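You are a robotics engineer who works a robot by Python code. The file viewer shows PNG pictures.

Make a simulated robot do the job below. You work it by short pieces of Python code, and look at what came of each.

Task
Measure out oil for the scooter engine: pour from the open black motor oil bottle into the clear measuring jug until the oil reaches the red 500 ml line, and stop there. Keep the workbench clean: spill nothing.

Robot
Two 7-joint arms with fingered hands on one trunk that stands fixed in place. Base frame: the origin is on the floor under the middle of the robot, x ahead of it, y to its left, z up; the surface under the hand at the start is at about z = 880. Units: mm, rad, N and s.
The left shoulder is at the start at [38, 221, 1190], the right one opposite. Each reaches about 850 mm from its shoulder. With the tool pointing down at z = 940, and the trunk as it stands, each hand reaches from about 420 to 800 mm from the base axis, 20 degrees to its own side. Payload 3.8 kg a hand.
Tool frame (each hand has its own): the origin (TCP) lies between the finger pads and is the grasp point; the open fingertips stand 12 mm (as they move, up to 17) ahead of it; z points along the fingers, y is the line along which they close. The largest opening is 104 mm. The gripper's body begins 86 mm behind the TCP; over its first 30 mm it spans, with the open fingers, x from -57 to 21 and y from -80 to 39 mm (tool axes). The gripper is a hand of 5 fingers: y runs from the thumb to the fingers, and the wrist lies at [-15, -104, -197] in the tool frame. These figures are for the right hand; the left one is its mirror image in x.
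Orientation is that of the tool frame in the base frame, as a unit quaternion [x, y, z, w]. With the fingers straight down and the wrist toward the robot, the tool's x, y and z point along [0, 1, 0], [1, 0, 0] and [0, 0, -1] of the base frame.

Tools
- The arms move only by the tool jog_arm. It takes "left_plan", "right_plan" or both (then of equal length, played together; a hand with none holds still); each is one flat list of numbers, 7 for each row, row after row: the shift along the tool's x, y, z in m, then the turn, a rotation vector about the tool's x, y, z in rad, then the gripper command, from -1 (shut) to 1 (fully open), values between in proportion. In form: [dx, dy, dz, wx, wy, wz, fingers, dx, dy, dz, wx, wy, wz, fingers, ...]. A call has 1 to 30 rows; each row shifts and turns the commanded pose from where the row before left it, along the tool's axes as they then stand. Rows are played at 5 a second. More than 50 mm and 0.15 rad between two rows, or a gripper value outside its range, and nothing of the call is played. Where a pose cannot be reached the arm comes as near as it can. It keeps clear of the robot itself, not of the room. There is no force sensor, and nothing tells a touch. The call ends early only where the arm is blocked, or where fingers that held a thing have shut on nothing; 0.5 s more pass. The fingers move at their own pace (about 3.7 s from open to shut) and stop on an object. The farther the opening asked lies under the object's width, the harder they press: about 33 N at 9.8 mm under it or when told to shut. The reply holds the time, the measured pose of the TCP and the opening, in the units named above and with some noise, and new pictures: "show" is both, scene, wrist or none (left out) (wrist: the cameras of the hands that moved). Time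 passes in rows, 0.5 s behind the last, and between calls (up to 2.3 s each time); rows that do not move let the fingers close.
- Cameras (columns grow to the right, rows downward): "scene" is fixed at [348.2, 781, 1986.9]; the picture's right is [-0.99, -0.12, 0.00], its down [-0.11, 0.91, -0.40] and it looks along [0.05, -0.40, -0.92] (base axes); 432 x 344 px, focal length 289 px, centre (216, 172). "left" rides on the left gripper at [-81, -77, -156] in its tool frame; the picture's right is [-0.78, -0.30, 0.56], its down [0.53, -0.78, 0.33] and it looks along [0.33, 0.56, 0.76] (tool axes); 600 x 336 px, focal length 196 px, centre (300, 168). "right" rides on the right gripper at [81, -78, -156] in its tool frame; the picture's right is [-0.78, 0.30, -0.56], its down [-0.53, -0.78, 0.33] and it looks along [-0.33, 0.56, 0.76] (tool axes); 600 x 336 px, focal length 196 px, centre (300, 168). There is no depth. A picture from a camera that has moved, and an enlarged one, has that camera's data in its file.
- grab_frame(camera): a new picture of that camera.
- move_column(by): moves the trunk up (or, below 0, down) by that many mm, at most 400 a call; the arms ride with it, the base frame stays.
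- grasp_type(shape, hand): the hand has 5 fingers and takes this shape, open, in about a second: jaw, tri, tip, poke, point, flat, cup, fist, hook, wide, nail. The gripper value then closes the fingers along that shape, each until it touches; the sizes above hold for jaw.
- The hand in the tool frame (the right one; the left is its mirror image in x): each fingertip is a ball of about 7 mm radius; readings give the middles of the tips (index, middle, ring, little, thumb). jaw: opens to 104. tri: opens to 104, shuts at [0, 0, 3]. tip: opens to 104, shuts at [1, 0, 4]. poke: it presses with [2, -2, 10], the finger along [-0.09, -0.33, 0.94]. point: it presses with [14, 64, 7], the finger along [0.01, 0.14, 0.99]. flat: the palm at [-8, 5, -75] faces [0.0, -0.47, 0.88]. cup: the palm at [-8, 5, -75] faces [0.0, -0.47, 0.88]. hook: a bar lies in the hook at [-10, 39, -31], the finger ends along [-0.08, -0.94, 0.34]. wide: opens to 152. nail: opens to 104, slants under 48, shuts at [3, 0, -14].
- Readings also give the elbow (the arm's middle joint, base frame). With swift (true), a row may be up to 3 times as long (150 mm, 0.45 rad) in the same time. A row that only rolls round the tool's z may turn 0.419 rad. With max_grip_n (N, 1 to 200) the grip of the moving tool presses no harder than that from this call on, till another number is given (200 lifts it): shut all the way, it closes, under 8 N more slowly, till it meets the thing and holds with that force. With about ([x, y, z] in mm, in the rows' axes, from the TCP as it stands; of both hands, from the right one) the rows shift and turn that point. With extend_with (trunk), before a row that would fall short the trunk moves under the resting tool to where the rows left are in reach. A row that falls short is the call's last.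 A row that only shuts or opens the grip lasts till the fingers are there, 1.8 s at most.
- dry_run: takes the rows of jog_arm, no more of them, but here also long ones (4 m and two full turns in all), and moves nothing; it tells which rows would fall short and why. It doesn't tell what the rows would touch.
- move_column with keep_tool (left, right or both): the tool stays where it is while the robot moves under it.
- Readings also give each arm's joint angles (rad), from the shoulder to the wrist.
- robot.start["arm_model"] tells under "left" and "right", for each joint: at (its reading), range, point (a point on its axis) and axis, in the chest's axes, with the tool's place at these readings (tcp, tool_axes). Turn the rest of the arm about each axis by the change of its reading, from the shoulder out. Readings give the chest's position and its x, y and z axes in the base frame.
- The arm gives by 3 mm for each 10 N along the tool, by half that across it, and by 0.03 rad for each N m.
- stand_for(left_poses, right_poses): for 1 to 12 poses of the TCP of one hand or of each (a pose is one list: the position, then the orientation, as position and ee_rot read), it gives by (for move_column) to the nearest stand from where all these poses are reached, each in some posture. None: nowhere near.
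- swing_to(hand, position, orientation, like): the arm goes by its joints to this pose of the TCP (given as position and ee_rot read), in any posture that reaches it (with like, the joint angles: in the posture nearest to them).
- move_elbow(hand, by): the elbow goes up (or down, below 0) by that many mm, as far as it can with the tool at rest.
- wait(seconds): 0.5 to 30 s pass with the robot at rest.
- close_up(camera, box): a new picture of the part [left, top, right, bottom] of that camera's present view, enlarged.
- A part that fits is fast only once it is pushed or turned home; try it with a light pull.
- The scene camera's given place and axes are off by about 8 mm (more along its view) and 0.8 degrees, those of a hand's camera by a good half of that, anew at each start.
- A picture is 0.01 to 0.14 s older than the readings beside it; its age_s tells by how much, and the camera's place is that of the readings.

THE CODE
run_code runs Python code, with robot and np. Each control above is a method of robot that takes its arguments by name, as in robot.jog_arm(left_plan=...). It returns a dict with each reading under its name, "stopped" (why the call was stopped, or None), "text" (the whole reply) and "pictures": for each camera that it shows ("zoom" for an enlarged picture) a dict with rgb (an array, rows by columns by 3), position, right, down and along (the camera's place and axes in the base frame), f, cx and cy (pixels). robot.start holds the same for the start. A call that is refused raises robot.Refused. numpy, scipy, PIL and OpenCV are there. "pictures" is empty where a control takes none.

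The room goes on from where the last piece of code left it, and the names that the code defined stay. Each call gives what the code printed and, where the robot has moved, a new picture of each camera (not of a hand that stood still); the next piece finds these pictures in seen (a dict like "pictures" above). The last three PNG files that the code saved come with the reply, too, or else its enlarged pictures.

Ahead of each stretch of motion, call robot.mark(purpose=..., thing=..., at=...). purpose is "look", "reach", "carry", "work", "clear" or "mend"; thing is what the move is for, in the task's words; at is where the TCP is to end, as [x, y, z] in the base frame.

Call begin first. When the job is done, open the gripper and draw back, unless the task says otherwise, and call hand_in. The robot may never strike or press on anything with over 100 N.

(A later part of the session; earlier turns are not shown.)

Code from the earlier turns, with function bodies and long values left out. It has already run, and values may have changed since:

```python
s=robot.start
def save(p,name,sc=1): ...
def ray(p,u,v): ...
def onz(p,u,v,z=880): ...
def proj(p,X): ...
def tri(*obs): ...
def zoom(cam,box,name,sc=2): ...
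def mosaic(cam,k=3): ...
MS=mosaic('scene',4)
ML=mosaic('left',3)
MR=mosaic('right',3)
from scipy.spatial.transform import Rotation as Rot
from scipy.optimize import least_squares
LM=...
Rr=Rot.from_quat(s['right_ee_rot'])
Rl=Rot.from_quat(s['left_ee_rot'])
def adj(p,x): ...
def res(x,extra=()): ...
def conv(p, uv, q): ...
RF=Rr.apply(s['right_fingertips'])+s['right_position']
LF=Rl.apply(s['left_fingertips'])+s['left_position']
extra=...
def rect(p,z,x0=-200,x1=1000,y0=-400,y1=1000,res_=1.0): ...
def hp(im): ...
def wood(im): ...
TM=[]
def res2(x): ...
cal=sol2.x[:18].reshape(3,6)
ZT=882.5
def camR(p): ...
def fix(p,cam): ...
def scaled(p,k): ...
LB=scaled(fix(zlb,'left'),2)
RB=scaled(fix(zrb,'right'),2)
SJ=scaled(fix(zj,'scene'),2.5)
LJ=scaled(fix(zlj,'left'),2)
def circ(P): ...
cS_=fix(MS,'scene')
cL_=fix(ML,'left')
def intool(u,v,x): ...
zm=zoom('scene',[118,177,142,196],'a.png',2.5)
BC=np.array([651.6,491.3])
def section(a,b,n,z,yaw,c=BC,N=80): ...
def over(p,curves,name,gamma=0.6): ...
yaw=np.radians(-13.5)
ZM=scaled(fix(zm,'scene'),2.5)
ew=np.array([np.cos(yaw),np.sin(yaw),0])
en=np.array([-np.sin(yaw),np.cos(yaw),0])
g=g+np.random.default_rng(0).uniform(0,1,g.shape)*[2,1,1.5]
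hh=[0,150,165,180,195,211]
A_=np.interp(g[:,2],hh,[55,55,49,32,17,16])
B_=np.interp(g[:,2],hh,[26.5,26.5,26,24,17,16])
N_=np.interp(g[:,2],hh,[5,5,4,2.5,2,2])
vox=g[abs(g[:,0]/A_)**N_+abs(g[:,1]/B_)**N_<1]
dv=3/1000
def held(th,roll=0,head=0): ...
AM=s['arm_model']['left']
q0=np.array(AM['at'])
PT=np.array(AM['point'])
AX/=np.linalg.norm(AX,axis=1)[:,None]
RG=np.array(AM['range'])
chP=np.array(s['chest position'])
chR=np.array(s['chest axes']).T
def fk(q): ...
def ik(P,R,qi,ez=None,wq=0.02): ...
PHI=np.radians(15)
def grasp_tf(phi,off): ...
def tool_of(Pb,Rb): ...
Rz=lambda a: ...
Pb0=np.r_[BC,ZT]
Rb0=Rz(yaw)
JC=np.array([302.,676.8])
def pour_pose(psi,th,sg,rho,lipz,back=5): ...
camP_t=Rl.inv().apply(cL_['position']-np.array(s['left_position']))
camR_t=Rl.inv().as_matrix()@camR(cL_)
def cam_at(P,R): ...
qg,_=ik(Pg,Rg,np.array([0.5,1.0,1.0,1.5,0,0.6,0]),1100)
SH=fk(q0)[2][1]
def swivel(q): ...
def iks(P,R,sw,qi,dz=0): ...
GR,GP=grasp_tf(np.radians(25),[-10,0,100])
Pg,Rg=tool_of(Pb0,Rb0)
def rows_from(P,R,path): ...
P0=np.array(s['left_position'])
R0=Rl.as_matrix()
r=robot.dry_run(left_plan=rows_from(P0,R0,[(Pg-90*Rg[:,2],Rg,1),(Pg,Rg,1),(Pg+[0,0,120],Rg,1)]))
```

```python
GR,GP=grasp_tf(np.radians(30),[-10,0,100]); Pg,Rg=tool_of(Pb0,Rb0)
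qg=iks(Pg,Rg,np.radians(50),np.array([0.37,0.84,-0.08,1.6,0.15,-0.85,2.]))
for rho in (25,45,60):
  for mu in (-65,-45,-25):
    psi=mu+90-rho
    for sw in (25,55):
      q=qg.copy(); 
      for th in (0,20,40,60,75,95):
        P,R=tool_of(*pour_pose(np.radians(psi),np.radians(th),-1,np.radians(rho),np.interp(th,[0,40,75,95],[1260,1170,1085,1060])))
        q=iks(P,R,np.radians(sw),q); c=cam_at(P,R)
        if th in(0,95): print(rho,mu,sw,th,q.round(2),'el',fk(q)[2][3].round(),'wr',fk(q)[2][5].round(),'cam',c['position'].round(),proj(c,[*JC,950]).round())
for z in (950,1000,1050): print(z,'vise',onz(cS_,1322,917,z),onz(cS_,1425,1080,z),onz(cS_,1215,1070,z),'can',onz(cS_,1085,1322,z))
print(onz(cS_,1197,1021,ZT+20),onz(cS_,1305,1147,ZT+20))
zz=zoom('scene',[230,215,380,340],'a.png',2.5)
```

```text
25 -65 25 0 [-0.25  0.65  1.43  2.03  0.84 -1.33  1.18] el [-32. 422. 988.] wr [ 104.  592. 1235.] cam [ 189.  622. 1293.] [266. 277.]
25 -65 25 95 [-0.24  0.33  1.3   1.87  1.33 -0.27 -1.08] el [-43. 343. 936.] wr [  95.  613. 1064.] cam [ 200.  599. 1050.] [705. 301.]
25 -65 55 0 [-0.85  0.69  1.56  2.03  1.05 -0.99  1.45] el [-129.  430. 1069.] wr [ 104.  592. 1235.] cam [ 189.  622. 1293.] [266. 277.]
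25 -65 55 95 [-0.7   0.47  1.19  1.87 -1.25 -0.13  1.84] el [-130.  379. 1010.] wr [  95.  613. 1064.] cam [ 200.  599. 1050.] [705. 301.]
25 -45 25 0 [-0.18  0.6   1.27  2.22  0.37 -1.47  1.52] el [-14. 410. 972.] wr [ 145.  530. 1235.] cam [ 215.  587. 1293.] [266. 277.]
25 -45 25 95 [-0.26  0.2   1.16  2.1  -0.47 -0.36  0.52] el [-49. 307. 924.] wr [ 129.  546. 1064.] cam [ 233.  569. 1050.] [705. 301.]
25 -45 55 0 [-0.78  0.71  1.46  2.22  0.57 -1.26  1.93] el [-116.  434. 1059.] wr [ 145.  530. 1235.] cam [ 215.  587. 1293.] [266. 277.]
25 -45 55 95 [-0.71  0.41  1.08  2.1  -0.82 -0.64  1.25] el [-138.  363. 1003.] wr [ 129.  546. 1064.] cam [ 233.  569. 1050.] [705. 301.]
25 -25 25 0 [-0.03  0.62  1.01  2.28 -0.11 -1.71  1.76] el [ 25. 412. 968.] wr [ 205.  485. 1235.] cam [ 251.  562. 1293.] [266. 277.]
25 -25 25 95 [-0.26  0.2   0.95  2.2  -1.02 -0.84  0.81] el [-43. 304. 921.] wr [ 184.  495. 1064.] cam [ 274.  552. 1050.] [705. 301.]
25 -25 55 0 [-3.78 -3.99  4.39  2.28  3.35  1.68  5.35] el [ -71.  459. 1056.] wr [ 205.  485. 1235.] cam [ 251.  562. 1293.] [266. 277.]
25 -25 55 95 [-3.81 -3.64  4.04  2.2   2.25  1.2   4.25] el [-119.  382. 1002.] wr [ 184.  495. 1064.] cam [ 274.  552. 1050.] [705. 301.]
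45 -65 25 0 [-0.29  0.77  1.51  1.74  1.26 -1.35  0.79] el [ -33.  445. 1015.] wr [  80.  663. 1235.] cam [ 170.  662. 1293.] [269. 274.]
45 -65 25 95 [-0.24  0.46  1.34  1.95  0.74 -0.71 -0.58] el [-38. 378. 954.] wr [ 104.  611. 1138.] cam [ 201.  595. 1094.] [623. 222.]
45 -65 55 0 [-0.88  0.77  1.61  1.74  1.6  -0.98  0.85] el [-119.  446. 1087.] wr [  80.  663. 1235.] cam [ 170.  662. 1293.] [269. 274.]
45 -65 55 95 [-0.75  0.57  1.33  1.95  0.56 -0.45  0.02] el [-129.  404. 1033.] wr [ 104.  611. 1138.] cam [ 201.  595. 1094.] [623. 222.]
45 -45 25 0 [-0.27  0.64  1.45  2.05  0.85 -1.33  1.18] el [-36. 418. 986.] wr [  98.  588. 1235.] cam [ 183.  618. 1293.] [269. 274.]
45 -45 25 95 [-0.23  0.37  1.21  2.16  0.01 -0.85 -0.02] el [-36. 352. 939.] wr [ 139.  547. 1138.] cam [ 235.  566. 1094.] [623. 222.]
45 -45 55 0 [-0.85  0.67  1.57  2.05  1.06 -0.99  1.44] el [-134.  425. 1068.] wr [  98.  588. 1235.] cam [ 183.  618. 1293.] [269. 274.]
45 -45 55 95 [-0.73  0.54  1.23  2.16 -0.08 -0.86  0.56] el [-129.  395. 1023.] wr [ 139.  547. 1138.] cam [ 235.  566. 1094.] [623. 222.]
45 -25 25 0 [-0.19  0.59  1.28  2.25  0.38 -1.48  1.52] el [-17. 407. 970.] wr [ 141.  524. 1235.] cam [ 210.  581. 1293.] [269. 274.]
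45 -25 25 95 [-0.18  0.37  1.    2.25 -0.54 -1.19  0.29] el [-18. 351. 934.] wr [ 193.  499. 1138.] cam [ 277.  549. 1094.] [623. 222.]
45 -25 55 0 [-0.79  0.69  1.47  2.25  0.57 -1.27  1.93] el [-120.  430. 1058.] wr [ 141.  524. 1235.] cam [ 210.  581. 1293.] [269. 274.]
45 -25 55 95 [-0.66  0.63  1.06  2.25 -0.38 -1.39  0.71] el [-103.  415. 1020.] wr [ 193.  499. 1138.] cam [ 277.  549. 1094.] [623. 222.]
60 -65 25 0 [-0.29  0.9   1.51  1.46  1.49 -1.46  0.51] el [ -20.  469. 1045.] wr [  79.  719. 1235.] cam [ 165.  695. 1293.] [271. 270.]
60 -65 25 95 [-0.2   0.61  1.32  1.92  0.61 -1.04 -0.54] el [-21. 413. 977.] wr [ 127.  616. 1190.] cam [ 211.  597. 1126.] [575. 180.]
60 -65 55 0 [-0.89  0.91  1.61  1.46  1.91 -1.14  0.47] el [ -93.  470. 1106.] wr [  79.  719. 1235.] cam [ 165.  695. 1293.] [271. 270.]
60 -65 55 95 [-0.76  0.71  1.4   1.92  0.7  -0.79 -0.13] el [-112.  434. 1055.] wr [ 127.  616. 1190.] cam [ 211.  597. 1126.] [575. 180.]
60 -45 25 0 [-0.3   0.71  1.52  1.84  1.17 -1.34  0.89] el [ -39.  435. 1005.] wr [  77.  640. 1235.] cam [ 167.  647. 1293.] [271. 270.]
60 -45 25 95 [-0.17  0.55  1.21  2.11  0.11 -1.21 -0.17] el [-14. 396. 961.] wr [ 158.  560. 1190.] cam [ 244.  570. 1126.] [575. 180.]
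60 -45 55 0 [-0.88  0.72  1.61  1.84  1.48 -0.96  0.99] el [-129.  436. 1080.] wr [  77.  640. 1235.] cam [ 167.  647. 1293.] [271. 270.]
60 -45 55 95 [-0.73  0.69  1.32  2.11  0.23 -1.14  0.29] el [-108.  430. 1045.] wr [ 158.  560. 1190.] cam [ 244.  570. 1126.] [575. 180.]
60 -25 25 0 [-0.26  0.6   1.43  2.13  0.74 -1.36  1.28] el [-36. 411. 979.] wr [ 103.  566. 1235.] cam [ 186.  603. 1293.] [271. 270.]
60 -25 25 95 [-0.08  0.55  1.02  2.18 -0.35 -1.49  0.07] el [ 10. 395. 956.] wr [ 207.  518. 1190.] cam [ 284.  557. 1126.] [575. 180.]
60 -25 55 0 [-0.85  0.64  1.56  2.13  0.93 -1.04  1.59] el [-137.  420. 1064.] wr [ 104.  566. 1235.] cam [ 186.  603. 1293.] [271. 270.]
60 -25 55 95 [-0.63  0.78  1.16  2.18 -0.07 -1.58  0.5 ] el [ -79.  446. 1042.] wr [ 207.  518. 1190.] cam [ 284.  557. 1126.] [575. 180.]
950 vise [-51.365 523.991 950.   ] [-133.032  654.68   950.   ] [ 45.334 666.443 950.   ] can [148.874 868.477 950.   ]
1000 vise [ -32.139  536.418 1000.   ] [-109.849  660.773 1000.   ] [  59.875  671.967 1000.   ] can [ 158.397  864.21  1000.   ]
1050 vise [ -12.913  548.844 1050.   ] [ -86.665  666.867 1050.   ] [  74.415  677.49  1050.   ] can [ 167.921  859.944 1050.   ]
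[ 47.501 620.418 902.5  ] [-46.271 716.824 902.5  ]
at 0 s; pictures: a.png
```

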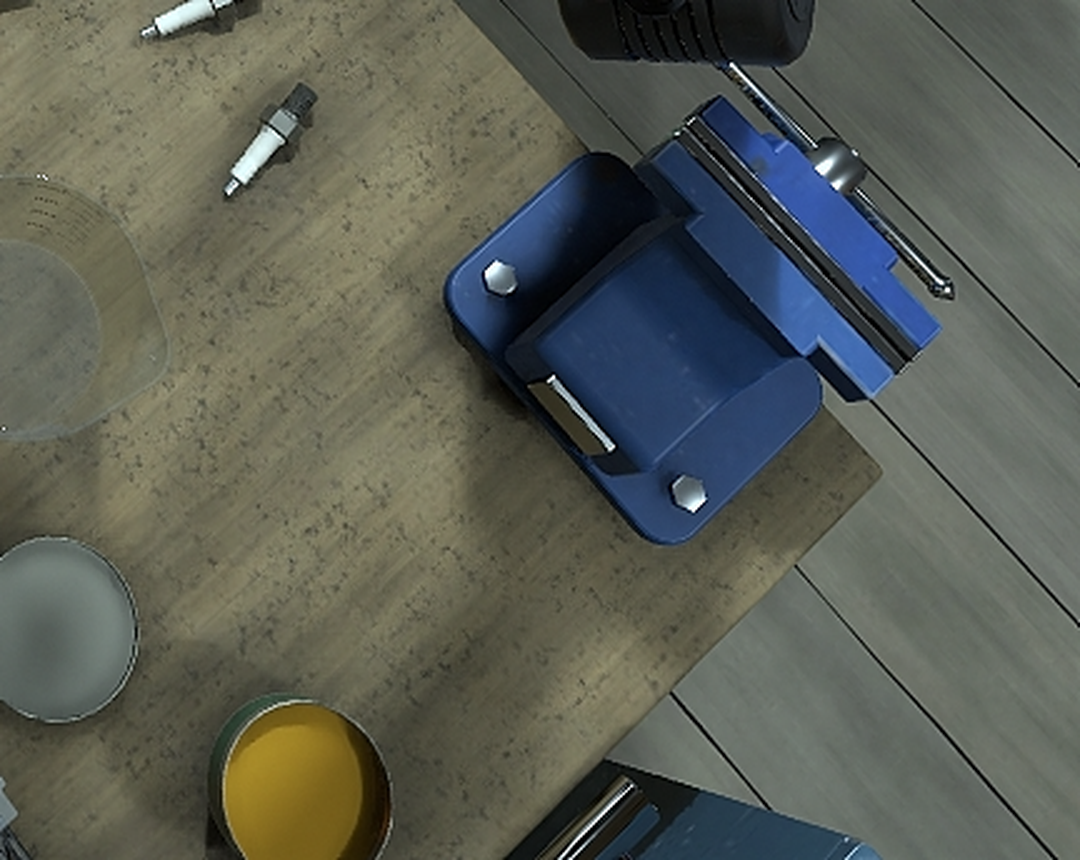

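```python
def margin(q): return min((q-RG[:,0]).min(),(RG[:,1]-q).min())
for dz in (0,140):
 for phi in (15,30):
  GR,GP=grasp_tf(np.radians(phi),[-10,0,100])
  for rho in (-30,0,20):
   for mu in (110,130,150):
    psi=mu-90+rho
    P,R=tool_of(*pour_pose(np.radians(psi),np.radians(95),1,np.radians(rho),1060)); c=cam_at(P,R)
    q=np.array([1.2,-0.2,1.3,2.2,-0.5,-1.5,1.9]); o=[]
    for sw in (-60,-40,-20,0,20):
        q=iks(P,R,np.radians(sw),q,dz); o.append(f"{margin(q):.2f}({q[1]:.1f},{q[3]:.1f},{q[5]:.1f},{q[6]:.1f})")
    print(dz,phi,rho,mu,' '.join(o),proj(c,[276,628,950]).round(),proj(c,[*JC,950]).round())
```

```text
0 15 -30 110 -0.05(-0.0,2.2,-2.1,1.7) 0.15(-0.1,2.2,-1.9,1.9) 0.31(-0.0,2.2,-1.6,2.1) 0.31(0.0,2.2,-1.3,2.2) 0.31(0.1,2.2,-1.1,2.3) [243.   8.] [309. -15.]
0 15 -30 130 0.08(-0.3,2.3,-1.5,1.7) 0.10(-0.3,2.3,-1.3,2.0) 0.19(-0.2,2.3,-1.1,2.3) 0.21(-0.1,2.3,-0.9,2.5) 0.18(0.1,2.3,-0.7,2.8) [244. -27.] [309. -15.]
0 15 -30 150 -0.07(-0.5,2.2,-0.9,1.9) 0.02(-0.4,2.2,-0.8,2.3) 0.18(-0.2,2.2,-0.8,2.7) -0.14(-0.0,2.2,-0.8,3.1) -0.56(0.2,2.2,-0.8,3.6) [257. -71.] [309. -15.]
0 15 0 110 -0.30(0.1,2.2,-2.3,1.7) -0.28(0.2,2.2,-2.3,2.1) -0.14(0.3,2.2,-2.1,2.4) 0.08(0.3,2.2,-1.9,2.7) 0.20(0.4,2.2,-1.7,2.8) [294.  39.] [348.  31.]
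0 15 0 130 0.12(-0.1,2.3,-1.9,2.0) 0.08(-0.0,2.3,-1.9,2.3) 0.14(0.1,2.3,-1.9,2.6) 0.09(0.3,2.3,-1.7,2.9) -0.14(0.4,2.3,-1.6,3.1) [297.  15.] [348.  31.]
0 15 0 150 0.11(-0.3,2.2,-1.4,2.3) 0.25(-0.1,2.2,-1.6,2.6) 0.11(0.0,2.2,-1.6,2.9) -0.18(0.3,2.2,-1.6,3.2) -0.47(0.5,2.2,-1.6,3.5) [307. -10.] [348.  31.]
0 15 20 110 -0.38(0.2,2.0,-2.4,1.6) -0.49(0.3,2.0,-2.5,2.0) -0.45(0.4,2.0,-2.5,2.5) -0.28(0.6,2.0,-2.3,2.8) -0.04(0.7,2.0,-2.0,3.0) [324.  62.] [373.  58.]
0 15 20 130 -0.10(0.0,2.1,-2.1,2.0) -0.23(0.2,2.1,-2.2,2.3) -0.25(0.3,2.1,-2.3,2.7) -0.15(0.5,2.1,-2.2,3.0) -0.29(0.7,2.1,-2.0,3.3) [327.  43.] [373.  58.]
0 15 20 150 0.20(-0.1,2.0,-1.8,2.4) 0.04(0.1,2.0,-2.0,2.7) -0.05(0.3,2.0,-2.1,3.0) -0.27(0.5,2.0,-2.0,3.3) -0.56(0.7,2.0,-1.9,3.6) [337.  23.] [373.  58.]
0 30 -30 110 -0.25(0.1,2.0,-2.3,1.5) -0.06(0.1,2.0,-2.1,1.8) 0.18(0.1,2.0,-1.8,1.9) 0.45(0.2,2.0,-1.6,2.0) 0.49(0.2,2.0,-1.3,2.0) [197.  27.] [261. -22.]
0 30 -30 130 0.22(-0.1,2.2,-1.8,1.6) 0.28(-0.1,2.2,-1.6,1.8) 0.32(-0.1,2.2,-1.4,2.0) 0.32(0.0,2.2,-1.2,2.2) 0.32(0.2,2.2,-0.9,2.4) [183.  -5.] [261. -22.]
0 30 -30 150 0.07(-0.3,2.2,-1.2,1.7) 0.12(-0.3,2.2,-1.1,2.0) 0.24(-0.2,2.2,-1.0,2.3) 0.31(0.0,2.2,-0.9,2.6) 0.01(0.2,2.2,-0.7,3.0) [176. -52.] [261. -22.]
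0 30 0 110 -0.46(0.3,2.0,-2.5,1.6) -0.41(0.3,2.0,-2.4,2.0) -0.25(0.4,2.0,-2.3,2.3) -0.01(0.5,2.0,-2.0,2.5) 0.25(0.5,2.0,-1.8,2.6) [269.  36.] [326.   9.]
0 30 0 130 -0.11(0.0,2.2,-2.1,1.8) -0.10(0.1,2.2,-2.1,2.2) 0.01(0.2,2.2,-2.0,2.5) 0.20(0.3,2.2,-1.8,2.7) 0.13(0.5,2.2,-1.6,2.9) [264.  11.] [326.   9.]
0 30 0 150 0.26(-0.1,2.2,-1.7,2.1) 0.26(-0.0,2.2,-1.7,2.4) 0.28(0.1,2.2,-1.7,2.7) 0.05(0.3,2.2,-1.6,3.0) -0.21(0.5,2.2,-1.5,3.2) [266. -19.] [326.   9.]
0 30 20 110 -0.52(0.3,1.9,-2.5,1.5) -0.60(0.4,1.9,-2.6,2.0) -0.51(0.5,1.9,-2.5,2.4) -0.31(0.6,1.9,-2.3,2.7) -0.07(0.8,1.9,-2.1,2.8) [310.  49.] [364.  30.]
0 30 20 130 -0.29(0.2,2.0,-2.3,1.9) -0.36(0.3,2.0,-2.4,2.3) -0.31(0.4,2.0,-2.3,2.6) -0.15(0.6,2.0,-2.2,2.9) -0.09(0.7,2.0,-1.9,3.1) [307.  28.] [364.  30.]
0 30 20 150 0.01(0.0,2.0,-2.0,2.2) -0.10(0.2,2.0,-2.1,2.5) -0.10(0.3,2.0,-2.1,2.8) -0.13(0.5,2.0,-2.0,3.1) -0.36(0.7,2.0,-1.8,3.4) [312.   3.] [364.  30.]
140 15 -30 110 0.09(-0.1,1.9,-1.9,1.4) 0.24(-0.2,1.9,-1.7,1.6) 0.21(-0.2,1.9,-1.5,1.7) 0.25(-0.1,1.9,-1.2,1.8) 0.36(-0.0,1.9,-1.0,1.8) [243.   8.] [309. -15.]
140 15 -30 130 0.06(-0.3,2.0,-1.3,1.4) 0.02(-0.4,2.0,-1.1,1.6) 0.06(-0.3,2.0,-0.9,1.8) 0.18(-0.2,2.0,-0.7,2.0) 0.36(-0.0,2.0,-0.4,2.2) [244. -27.] [309. -15.]
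140 15 -30 150 -0.07(-0.5,1.9,-0.7,1.5) -0.03(-0.4,1.9,-0.5,1.8) 0.09(-0.3,1.9,-0.4,2.4) -0.22(-0.1,1.9,-0.3,3.2) -0.95(0.1,1.9,-0.4,4.0) [257. -71.] [309. -15.]
140 15 0 110 -0.04(-0.0,2.1,-2.1,1.5) 0.01(-0.0,2.1,-2.0,1.8) 0.15(-0.0,2.1,-1.9,2.1) 0.34(0.0,2.1,-1.7,2.3) 0.43(0.1,2.1,-1.4,2.5) [294.  39.] [348.  31.]
140 15 0 130 0.14(-0.3,2.2,-1.6,1.8) 0.15(-0.2,2.2,-1.6,2.1) 0.23(-0.2,2.2,-1.5,2.4) 0.34(-0.0,2.2,-1.3,2.7) 0.09(0.1,2.2,-1.2,2.9) [297.  15.] [348.  31.]
140 15 0 150 0.01(-0.4,2.1,-1.2,2.2) 0.08(-0.3,2.1,-1.2,2.5) 0.17(-0.2,2.1,-1.2,2.8) -0.14(0.0,2.1,-1.2,3.1) -0.45(0.2,2.1,-1.1,3.5) [307. -10.] [348.  31.]
140 15 20 110 -0.11(0.0,2.0,-2.1,1.6) -0.18(0.1,2.0,-2.2,1.9) -0.14(0.1,2.0,-2.2,2.2) -0.01(0.2,2.0,-2.0,2.5) 0.20(0.4,2.0,-1.8,2.7) [324.  62.] [373.  58.]
140 15 20 130 0.17(-0.1,2.1,-1.8,2.0) 0.09(-0.1,2.1,-1.9,2.3) 0.10(0.0,2.1,-1.9,2.6) 0.16(0.2,2.1,-1.8,2.8) -0.08(0.4,2.1,-1.7,3.1) [327.  43.] [373.  58.]
140 15 20 150 0.19(-0.2,2.0,-1.5,2.4) 0.28(-0.1,2.0,-1.6,2.6) 0.08(0.0,2.0,-1.7,2.9) -0.19(0.2,2.0,-1.7,3.2) -0.46(0.4,2.0,-1.6,3.5) [337.  23.] [373.  58.]
140 30 -30 110 -0.10(0.1,1.8,-2.1,1.2) 0.06(0.0,1.8,-1.9,1.4) 0.28(-0.0,1.8,-1.7,1.5) 0.42(0.0,1.8,-1.5,1.6) 0.50(0.1,1.8,-1.2,1.6) [197.  27.] [261. -22.]
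140 30 -30 130 0.25(-0.2,1.9,-1.6,1.3) 0.19(-0.2,1.9,-1.5,1.5) 0.20(-0.2,1.9,-1.2,1.6) 0.28(-0.1,1.9,-1.0,1.7) 0.42(0.0,1.9,-0.7,1.8) [183.  -5.] [261. -22.]
140 30 -30 150 0.06(-0.3,1.9,-1.1,1.4) 0.06(-0.3,1.9,-0.9,1.6) 0.13(-0.3,1.9,-0.7,1.9) 0.28(-0.1,1.9,-0.5,2.2) 0.23(0.1,1.9,-0.3,2.8) [176. -52.] [261. -22.]
140 30 0 110 -0.22(0.1,1.9,-2.2,1.3) -0.18(0.1,1.9,-2.2,1.7) -0.03(0.1,1.9,-2.0,1.9) 0.17(0.2,1.9,-1.8,2.1) 0.42(0.3,1.9,-1.6,2.2) [269.  36.] [326.   9.]
140 30 0 130 0.14(-0.1,2.0,-1.9,1.6) 0.19(-0.1,2.0,-1.8,1.9) 0.32(-0.0,2.0,-1.7,2.2) 0.46(0.1,2.0,-1.5,2.4) 0.44(0.2,2.0,-1.3,2.6) [264.  11.] [326.   9.]
140 30 0 150 0.16(-0.2,2.1,-1.4,1.9) 0.19(-0.2,2.1,-1.4,2.2) 0.29(-0.1,2.1,-1.3,2.5) 0.23(0.0,2.1,-1.2,2.8) -0.04(0.2,2.1,-1.1,3.0) [266. -19.] [326.   9.]
140 30 20 110 -0.27(0.2,1.8,-2.3,1.4) -0.33(0.2,1.8,-2.3,1.7) -0.27(0.3,1.8,-2.3,2.1) -0.11(0.4,1.8,-2.1,2.3) 0.11(0.5,1.8,-1.9,2.5) [310.  49.] [364.  30.]
140 30 20 130 -0.03(0.0,1.9,-2.0,1.8) -0.08(0.1,1.9,-2.1,2.1) -0.02(0.2,1.9,-2.0,2.4) 0.12(0.3,1.9,-1.9,2.6) 0.18(0.4,1.9,-1.7,2.8) [307.  28.] [364.  30.]
140 30 20 150 0.26(-0.1,2.0,-1.7,2.1) 0.21(-0.0,2.0,-1.8,2.4) 0.23(0.1,2.0,-1.8,2.7) 0.05(0.2,2.0,-1.7,3.0) -0.18(0.4,2.0,-1.5,3.2) [312.   3.] [364.  30.]
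at 0 s; pictures: none, as the robot has not moved
```

```python
GR,GP=grasp_tf(np.radians(30),[-9,0,102]); Pg,Rg=tool_of(Pb0,Rb0)
last=s
def upd(r,show=True):
    global last,chP,chR,SH
    last=r; chP=np.array(r['chest position']); chR=np.array(r['chest axes']).T; SH=fk(q0)[2][1]
    if show: print(r['stopped'],r['clock'],r['left_position'],r['left_ee_rot'],r['left_gripper_width'],r['left_joint angles'],r['left_elbow'],r['chest position'])
    return r
def cur(): return np.array(last['left_position']),Rot.from_quat(last['left_ee_rot']).as_matrix()
robot.mark(purpose='reach',thing='black motor oil bottle',at=[round(float(x)) for x in Pg])
r=upd(robot.move_column(by=120,keep_tool='left')); print(r['text'])
from scipy.spatial.transform import Slerp
def bez(pts,t):
    pts=[np.array(p,float) for p in pts]
    while len(pts)>1: pts=[a*(1-t)+b*t for a,b in zip(pts,pts[1:])]
    return pts[0]
def ease(t): t=np.clip(t,0,1); return t*t*(3-2*t)
def slerp(Ra,Rb,t): return Ra@Rot.from_rotvec(Rot.from_matrix(Ra.T@Rb).as_rotvec()*t).as_matrix()
def chk(rows):
    a=np.array(rows).reshape(-1,7); print(len(a),'rows; max step',np.linalg.norm(a[:,:3],axis=1).max()*1000,np.linalg.norm(a[:,3:6],axis=1).max())
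P,R=cur(); Ppre=Pg-95*ew+[0,0,25]
N=20
path=[(bez([P,P+[30,10,-100],Ppre-80*ew+[0,0,35],Ppre],ease(i/N)),slerp(R,Rg,ease(i/(N-2))),1) for i in range(1,N+1)]
rows=rows_from(P,R,path); chk(rows); print(robot.dry_run(left_plan=rows)['text'])
q=np.array(last['left_joint angles']); sw=swivel(q); print(np.degrees(sw))
for P_,R_,_ in path[1::2]:
    q=iks(P_,R_,sw,q); print(P_.round(),q.round(2),fk(q)[2][3].round(),fk(q)[2][5].round())
```

```text
None 2.5 [329.1, 497.1, 1236.0] [0.708, 0.707, 0.001, 0.0] 103.8 [-0.278, 1.075, 1.049, 2.032, 1.335, -1.742, 0.021] [-3.7, 492.8, 1200.5] [-25.5, 0.0, 1315.4]
clock: 2.5
left_position: [329.1, 497.1, 1236.0]
left_ee_rot: [0.708, 0.707, 0.001, 0.0]
left_gripper_width: 103.8
left_shape: jaw
left_fingertips: [[-5.9, 57.9, 2.6], [11.8, 59.4, 4.0], [28.2, 60.5, 0.5], [43.7, 57.4, -19.0], [-0.4, -58.8, 1.9]]
left_joint angles: [-0.278, 1.075, 1.049, 2.032, 1.335, -1.742, 0.021]
left_elbow: [-3.7, 492.8, 1200.5]
right_position: [510.5, 9.7, 1414.0]
right_ee_rot: [0.707, 0.707, 0.0, -0.001]
right_gripper_width: 103.7
right_shape: jaw
right_fingertips: [[6.4, 57.7, 3.0], [-10.1, 58.7, 3.3], [-28.4, 59.3, -0.3], [-43.0, 57.1, -18.5], [0.2, -59.3, 1.6]]
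right_joint angles: [2.14, 0.25, -1.431, 1.264, -1.689, 1.655, -2.14]
right_elbow: [258.5, -262.1, 1473.0]
trunk travel left (down, up): [-386.0, 71.0]
chest position: [-25.5, 0.0, 1315.4]
chest axes: [[0.9999, 0.0, -0.0148], [0.0, 1.0, -0.0001], [0.0148, 0.0001, 0.9999]]
20 rows; max step 26.08496066856743 0.13668332108804085
every row is in reach
left fingertips at the last pose, as now bent (base frame): [[569.0, 570.0, 1015.0], [562.0, 573.0, 999.0], [550.0, 577.0, 987.0], [526.0, 580.0, 983.0], [538.0, 458.0, 1010.0]]
44.873722541578836
[ 332.  498. 1228.] [-0.31  1.04  1.06  2.04  1.32 -1.7   0.05] [ -12.  486. 1192.] [ 222.  514. 1422.]
[ 341.  501. 1205.] [-0.36  0.96  1.06  2.07  1.28 -1.59  0.14] [ -27.  475. 1173.] [ 217.  520. 1390.]
[ 359.  505. 1173.] [-0.4   0.85  1.02  2.09  1.19 -1.42  0.27] [ -42.  457. 1149.] [ 216.  524. 1343.]
[ 387.  511. 1136.] [-0.41  0.75  0.92  2.07  1.07 -1.22  0.45] [ -52.  436. 1127.] [ 223.  523. 1287.]
[ 422.  517. 1098.] [-0.39  0.68  0.77  2.02  0.89 -0.99  0.7 ] [ -51.  420. 1109.] [ 240.  515. 1229.]
[ 460.  521. 1065.] [-0.34  0.65  0.6   1.94  0.67 -0.8   1.04] [ -39.  411. 1098.] [ 268.  500. 1177.]
[ 496.  522. 1040.] [-0.25  0.65  0.43  1.83  0.4  -0.69  1.43] [ -19.  408. 1091.] [ 299.  482. 1137.]
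[ 525.  520. 1022.] [-0.16  0.66  0.29  1.74  0.17 -0.65  1.76] [   4.  407. 1088.] [ 327.  466. 1111.]
[ 544.  517. 1013.] [-0.08  0.67  0.2   1.67  0.06 -0.63  1.91] [  21.  406. 1088.] [ 346.  457. 1098.]
[ 550.  516. 1010.] [-0.06  0.67  0.18  1.64  0.05 -0.63  1.93] [  27.  406. 1088.] [ 353.  456. 1095.]
at 3 s; pictures: scene, right
```

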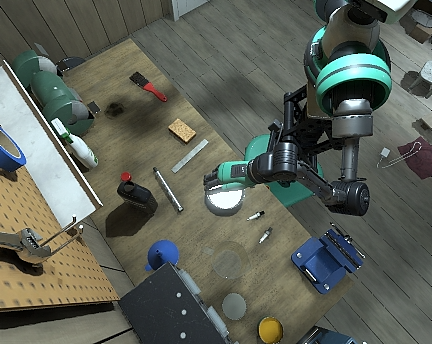

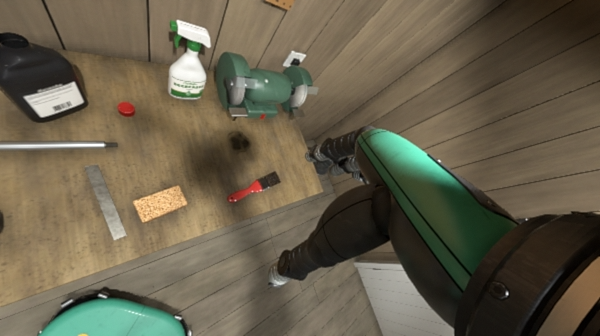

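```python
robot.mark(purpose='reach',thing='black motor oil bottle',at=[round(float(x)) for x in Ppre])
r=upd(robot.jog_arm(left_plan=rows))
print(Ppre,Rot.from_matrix(Rg).as_quat(),np.degrees(swivel(np.array(last['left_joint angles']))))
def shot(cam,box=None):
    if box is None:
        p=robot.grab_frame(camera=cam)['pictures']; p=p[list(p)[0]]
    else: p=robot.close_up(camera=cam,box=[float(b) for b in box])['pictures']['zoom']
    return fix(p,cam)
def bottle_curves(Pb,Rb):
    cs=[section(56,27.5,5,h,0,c=(0,0)) for h in (4,150)]+[section(17,17,2,211.5,0,c=(0,0))]
    return [c@Rb.T+Pb for c in cs]
over(scaled(shot('left'),2),bottle_curves(Pb0,Rb0),'a.png',0.8)
over(scaled(shot('right',[0,15,200,127]),2),bottle_curves(Pb0,Rb0),'b.png',0.7)
over(scaled(shot('scene',[105,140,249,255]),2.5),bottle_curves(Pb0,Rb0),'c.png',0.8)
```

```text
None 7.0 [550.9, 515.3, 1010.7] [0.1, 0.86, -0.059, 0.497] 103.8 [0.106, 0.243, 0.485, 1.648, 0.15, -0.681, 1.265] [64.5, 304.0, 1039.5] [-25.6, -0.2, 1315.1]
[ 550.474  515.578 1009.5  ] [ 0.102  0.86  -0.059  0.497] 11.055228786737638
at 7 s; pictures: scene, left, a.png, b.png, c.png
```

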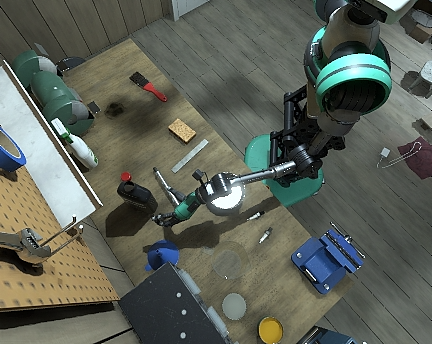

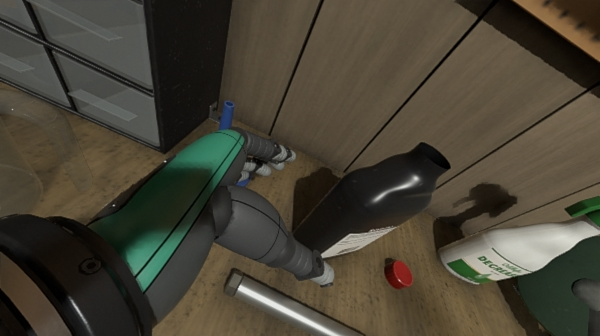

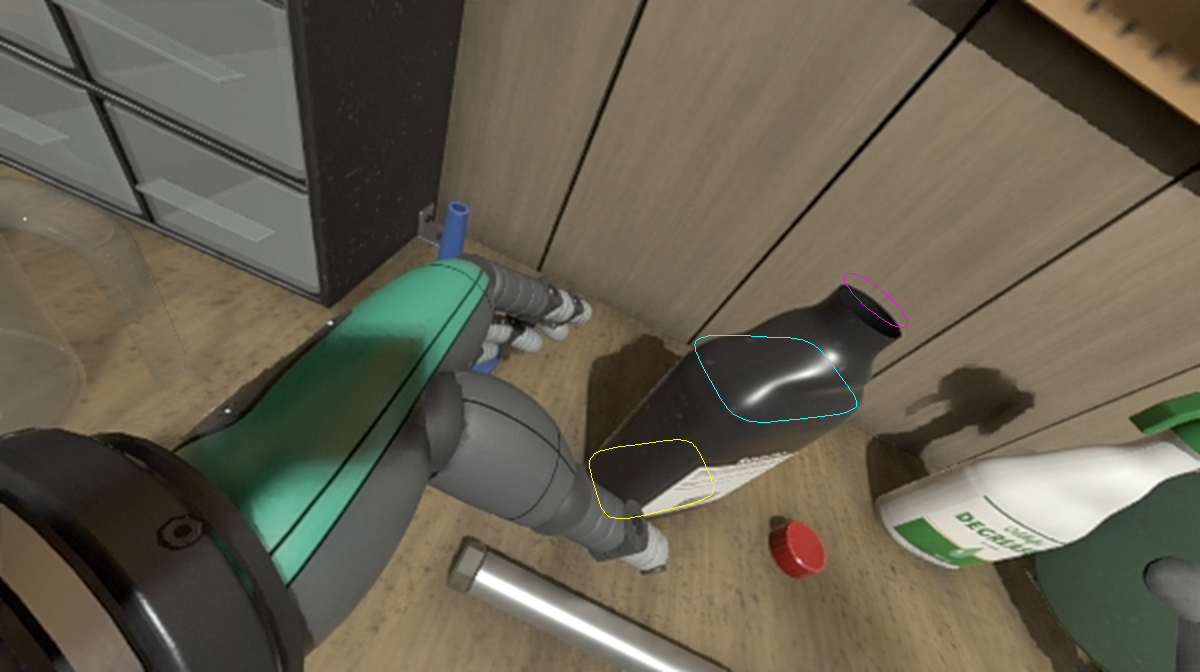

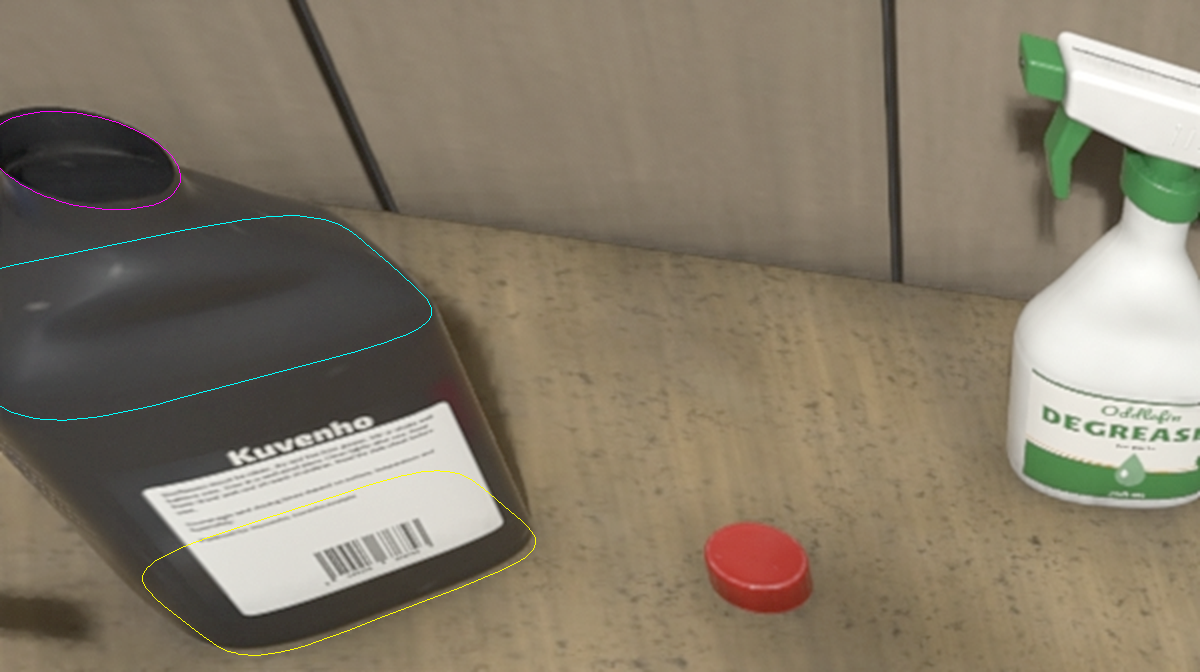

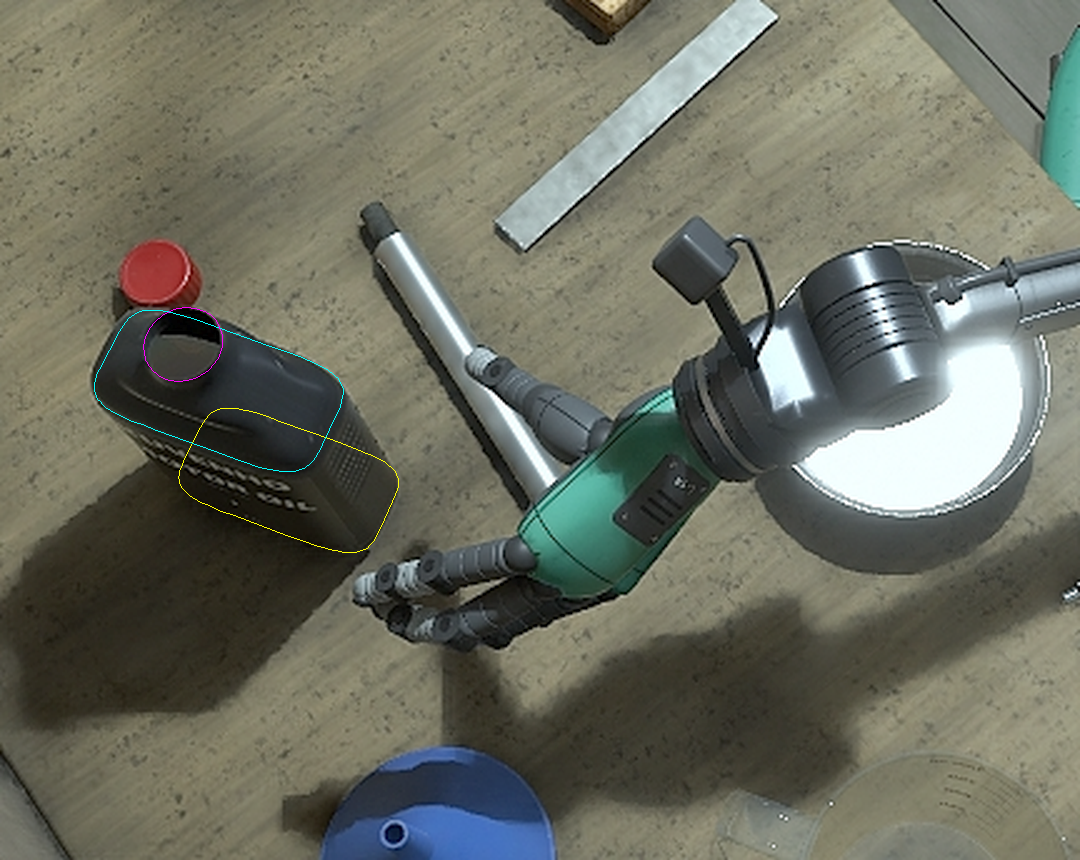

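```python
ML2=mosaic('left',3); MR2=mosaic('right',3)
zs3=robot.close_up(camera='scene',box=[140,175,212,232])['pictures']['zoom']
P,R=cur(); LF2=np.array(last['left_fingertips'])@R.T+P
print(proj(scaled(fix(zs3,'scene'),2.5),LF2))
print(R.T@(ML2['position']-P), Rl.inv().apply(ML['position']-np.array(s['left_position'])), Rr.inv().apply(MR['position']-np.array(s['right_position'])))
save(ML2,'a.png'); save(MR2,'b.png'); save(zs3,'c.png',2.5)
```

```text
588.3 900.0 504.0
588.3 900.0 504.0
588.3 900.0 504.0
588.3 900.0 504.0
588.3 900.0 504.0
588.3 900.0 504.0
[[211.824 654.262]
 [252.649 687.916]
 [304.732 720.857]
 [410.376 747.565]
 [432.507 207.006]]
[ -81.848  -78.682 -156.513] [ -83.689  -76.662 -155.327] [  81.619  -77.619 -154.475]
at 7 s; pictures: a.png, b.png, c.png
```

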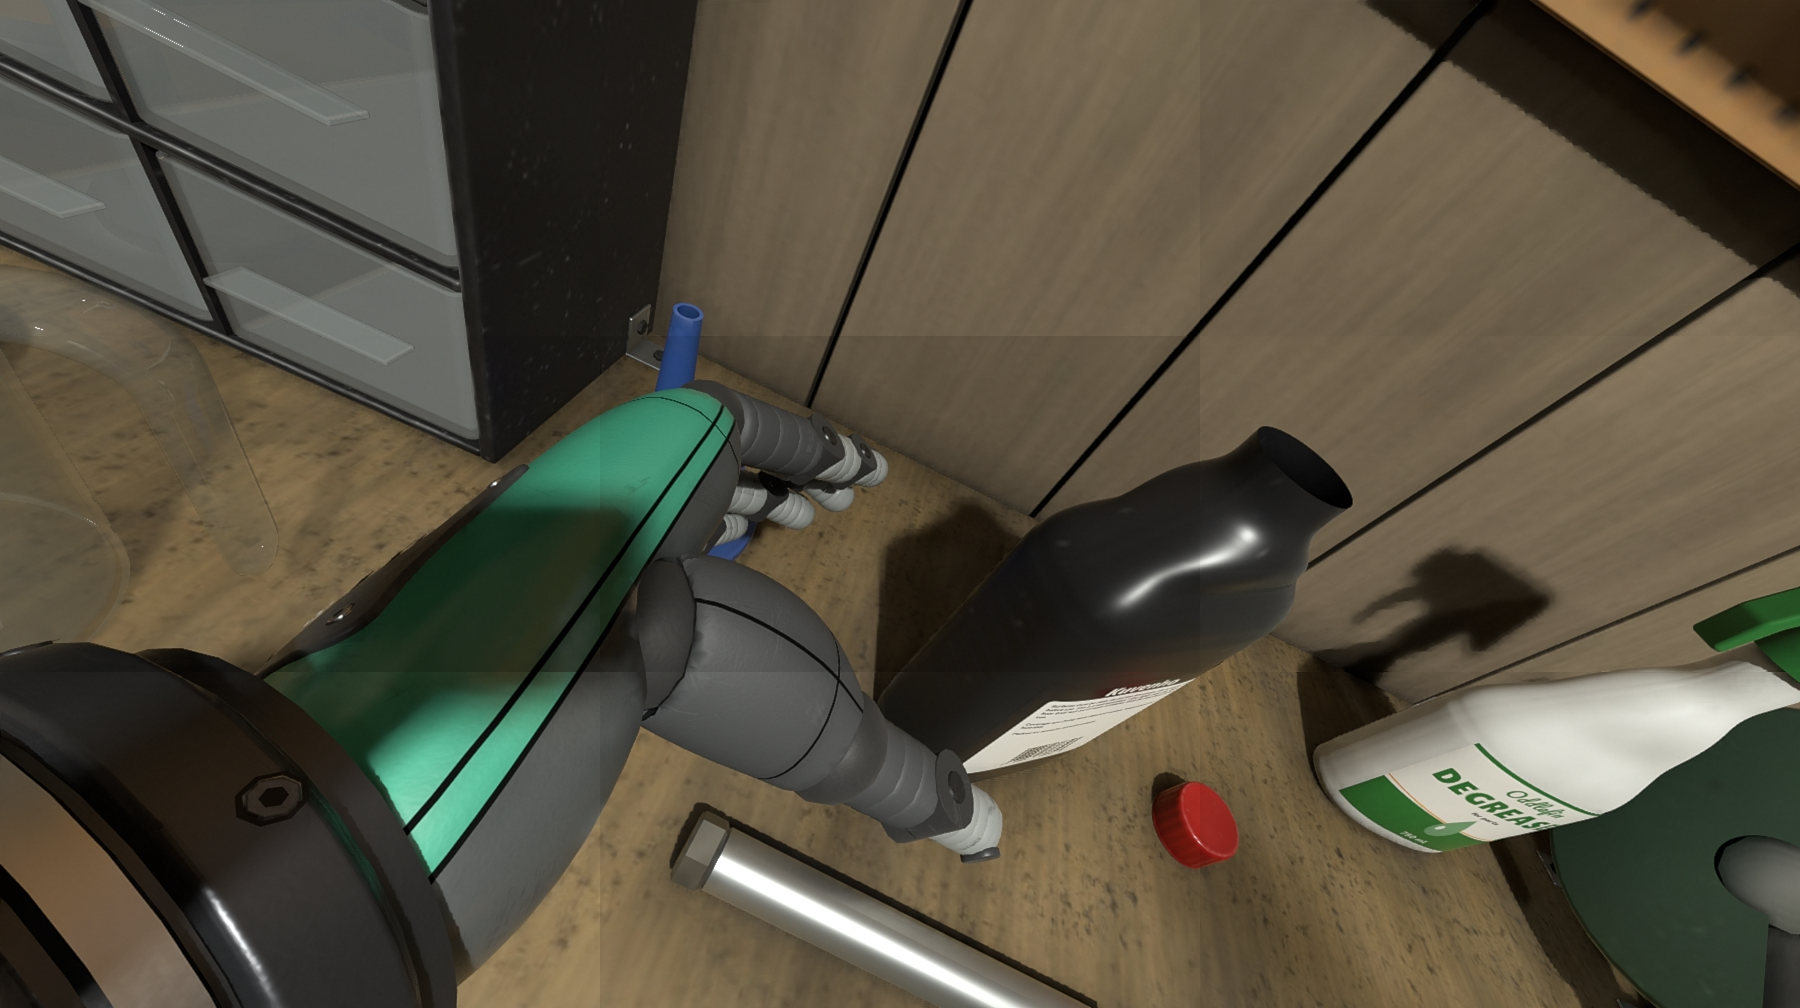

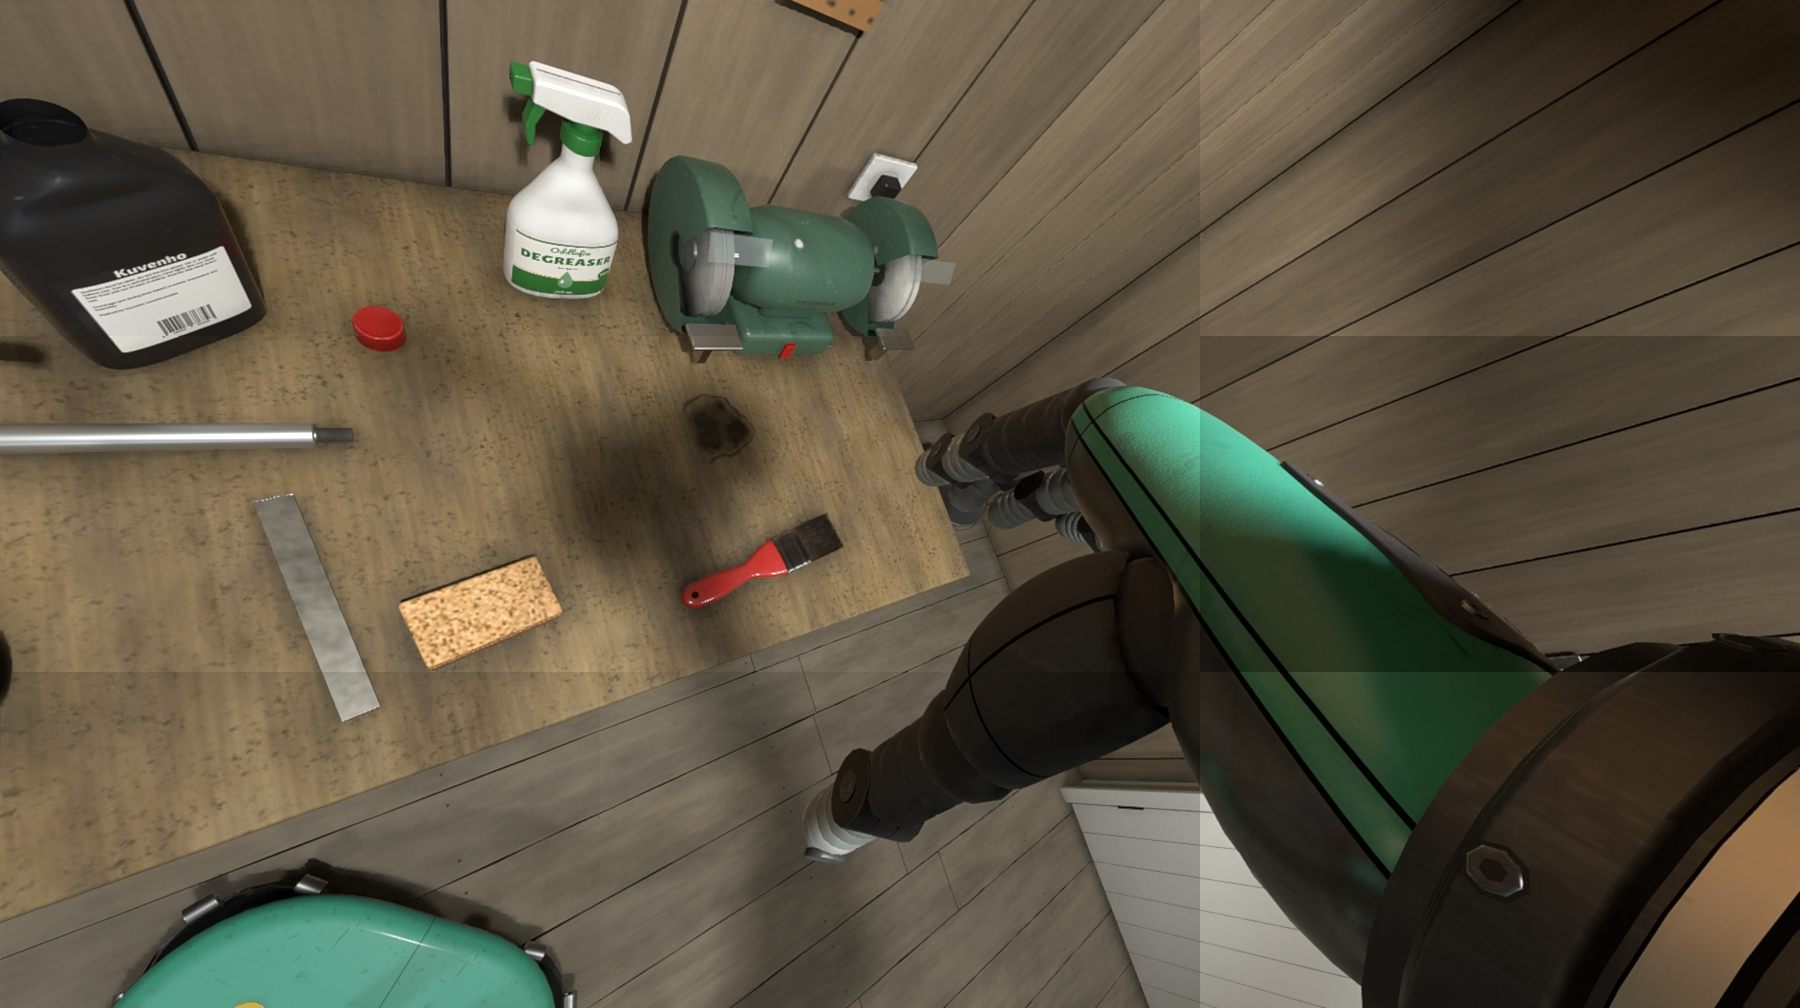

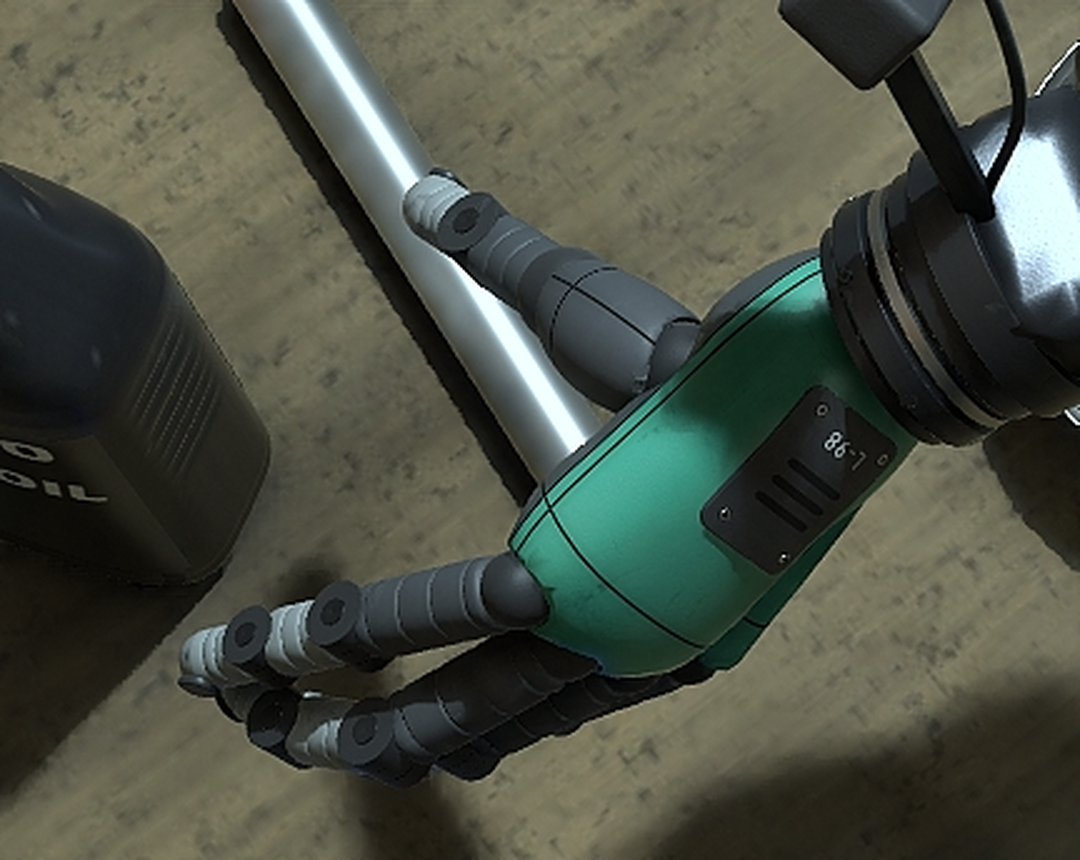

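```python
LM2={k:dict(v) for k,v in LM.items() if k!='shelf'}
for n,uv in dict(mouth=(1305,467),cap=(1209,822),funnel=(688,312)).items(): LM2[n]['L2']=uv
for n,uv in dict(mouth=(42,123),cap=(378,323),rA=(293,493),rB=(252,501),rC=(380,707),rD=(343,721),brush=(695,595),corner=(969,575)).items(): LM2[n]['R2']=uv
LM2['cab']={'L':(887,662),'L2':(494,462)}
LM2['lab1']={'L':conv(LB,(624,389),ML),'L2':(1053,701),'R2':(71,291)}
LM2['lab2']={'L':conv(LB,(727,502),ML),'R':conv(RB,(62,403),MR),'R2':(123,352)}
for n,a,b in (('t500',(602,227),(677,316)),('l500a',(640,241),(684,349)),('l500b',(710,288),(682,418)),('l250a',(628,270),(719,340)),('l250b',(694,314),(718,403))):
    LM2[n]={'S':conv(SJ,a,MS),'L':conv(LJ,b,ML)}
V={'S':MS,'L':ML,'R':MR,'L2':ML2,'R2':MR2}
extra2=extra+[('S',LF2[0],conv(zs3,(208/2.5,655/2.5),MS),1.5),('S',LF2[4],conv(zs3,(432/2.5,205/2.5),MS),1.5),
  ('L2',LF2[0],(870,467),4),('L2',LF2[4],(975,824),5),('L',LF[0],(870,467),4),('L',LF[4],(975,824),5),('R',RF[0],(932,467),4),('R',RF[4],(831,824),5)]
n2=list(LM2)
def camsof(x):
    c={'S':adj(MS,x[:6])}
    for i,k in enumerate(['L','R','L2','R2']):
        m=x[6:12] if k[0]=='L' else x[12:18]; Rc=camR(V[k]); c[k]=adj(V[k],np.r_[Rc@m[:3],Rc@m[3:]]+x[18+6*i:24+6*i])
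    return c
def res3(x):
    c=camsof(x); z=x[42]; r=[]
    for n,P in zip(n2,x[43:].reshape(-1,3)):
        for k,uv in LM2[n].items(): r+=list((proj(c[k],P)-uv)/1.0)
    for k,P,uv,sg in extra2: r+=list((proj(c[k],P)-uv)/sg)
    for o in TM:
        P=onz(c['S'],*o['S'],z)
        for k in 'LR':
            if k in o: r+=list((proj(c[k],P)-o[k])/0.5)
    r+=[*(x[:3]/8),*(x[3:6]/.014),*(x[6:9]/4),*(x[9:12]/.008),*(x[12:15]/4),*(x[15:18]/.008),(z-880)/5]
    for i in range(4): r+=[*(x[18+6*i:21+6*i]/1.2),*(x[21+6*i:24+6*i]/.002)]
    return np.array(r)
x0=np.r_[cal[0],np.zeros(36),882]; c=camsof(x0)
x0=np.r_[x0,np.ravel([tri(*[(c[k],*uv) for k,uv in LM2[n].items()])[0] for n in n2])]
so3=least_squares(res3,x0,loss='soft_l1',x_scale='jac'); x=so3.x
print(x[:42].reshape(7,6),x[42],np.sort(abs(so3.fun))[-8:])
for n,P_ in zip(n2,x[43:].reshape(-1,3)): print(n,P_)
```

```text
[[-2.541 -0.565 -7.13   0.014  0.012 -0.005]
 [-0.837  1.219  7.415  0.003  0.001 -0.001]
 [-1.15   0.744  5.483  0.005  0.002  0.001]
 [-1.186  0.4    0.65   0.001  0.001  0.001]
 [-0.117 -0.132  0.162  0.001  0.     0.   ]
 [ 1.687  0.972 -0.275  0.001 -0.001  0.   ]
 [ 0.199  0.077 -0.497 -0.001 -0.001 -0.   ]] 879.6092928305566 [1.367 1.371 1.406 1.431 1.433 1.476 1.497 1.854]
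rA [571.071 333.74  884.133]
rB [551.236 348.132 885.958]
rC [449.437 173.582 884.522]
rD [430.438 188.013 884.482]
cap [741.51  389.094 901.088]
brush [657.173  -6.94  895.722]
s1 [576.36   97.625 906.068]
s2 [611.46  147.174 907.654]
s3 [522.911 209.346 907.199]
s4 [488.516 159.508 905.665]
corner [ 896.377 -362.726  883.56 ]
funnel [ 539.733  674.555 1004.483]
sp1 [242.757 508.348 884.028]
sp2 [191.501 589.117 882.959]
mouth [ 653.411  489.774 1089.86 ]
cab [472.245 721.122 872.557]
lab1 [604.726 474.096 991.275]
lab2 [604.312 473.775 911.538]
t500 [292.649 621.003 947.404]
l500a [284.327 622.905 946.695]
l500b [268.803 631.036 946.587]
l250a [284.891 624.837 916.592]
l250b [269.848 632.627 916.397]
at 7 s; pictures: none, as the robot has not moved
```

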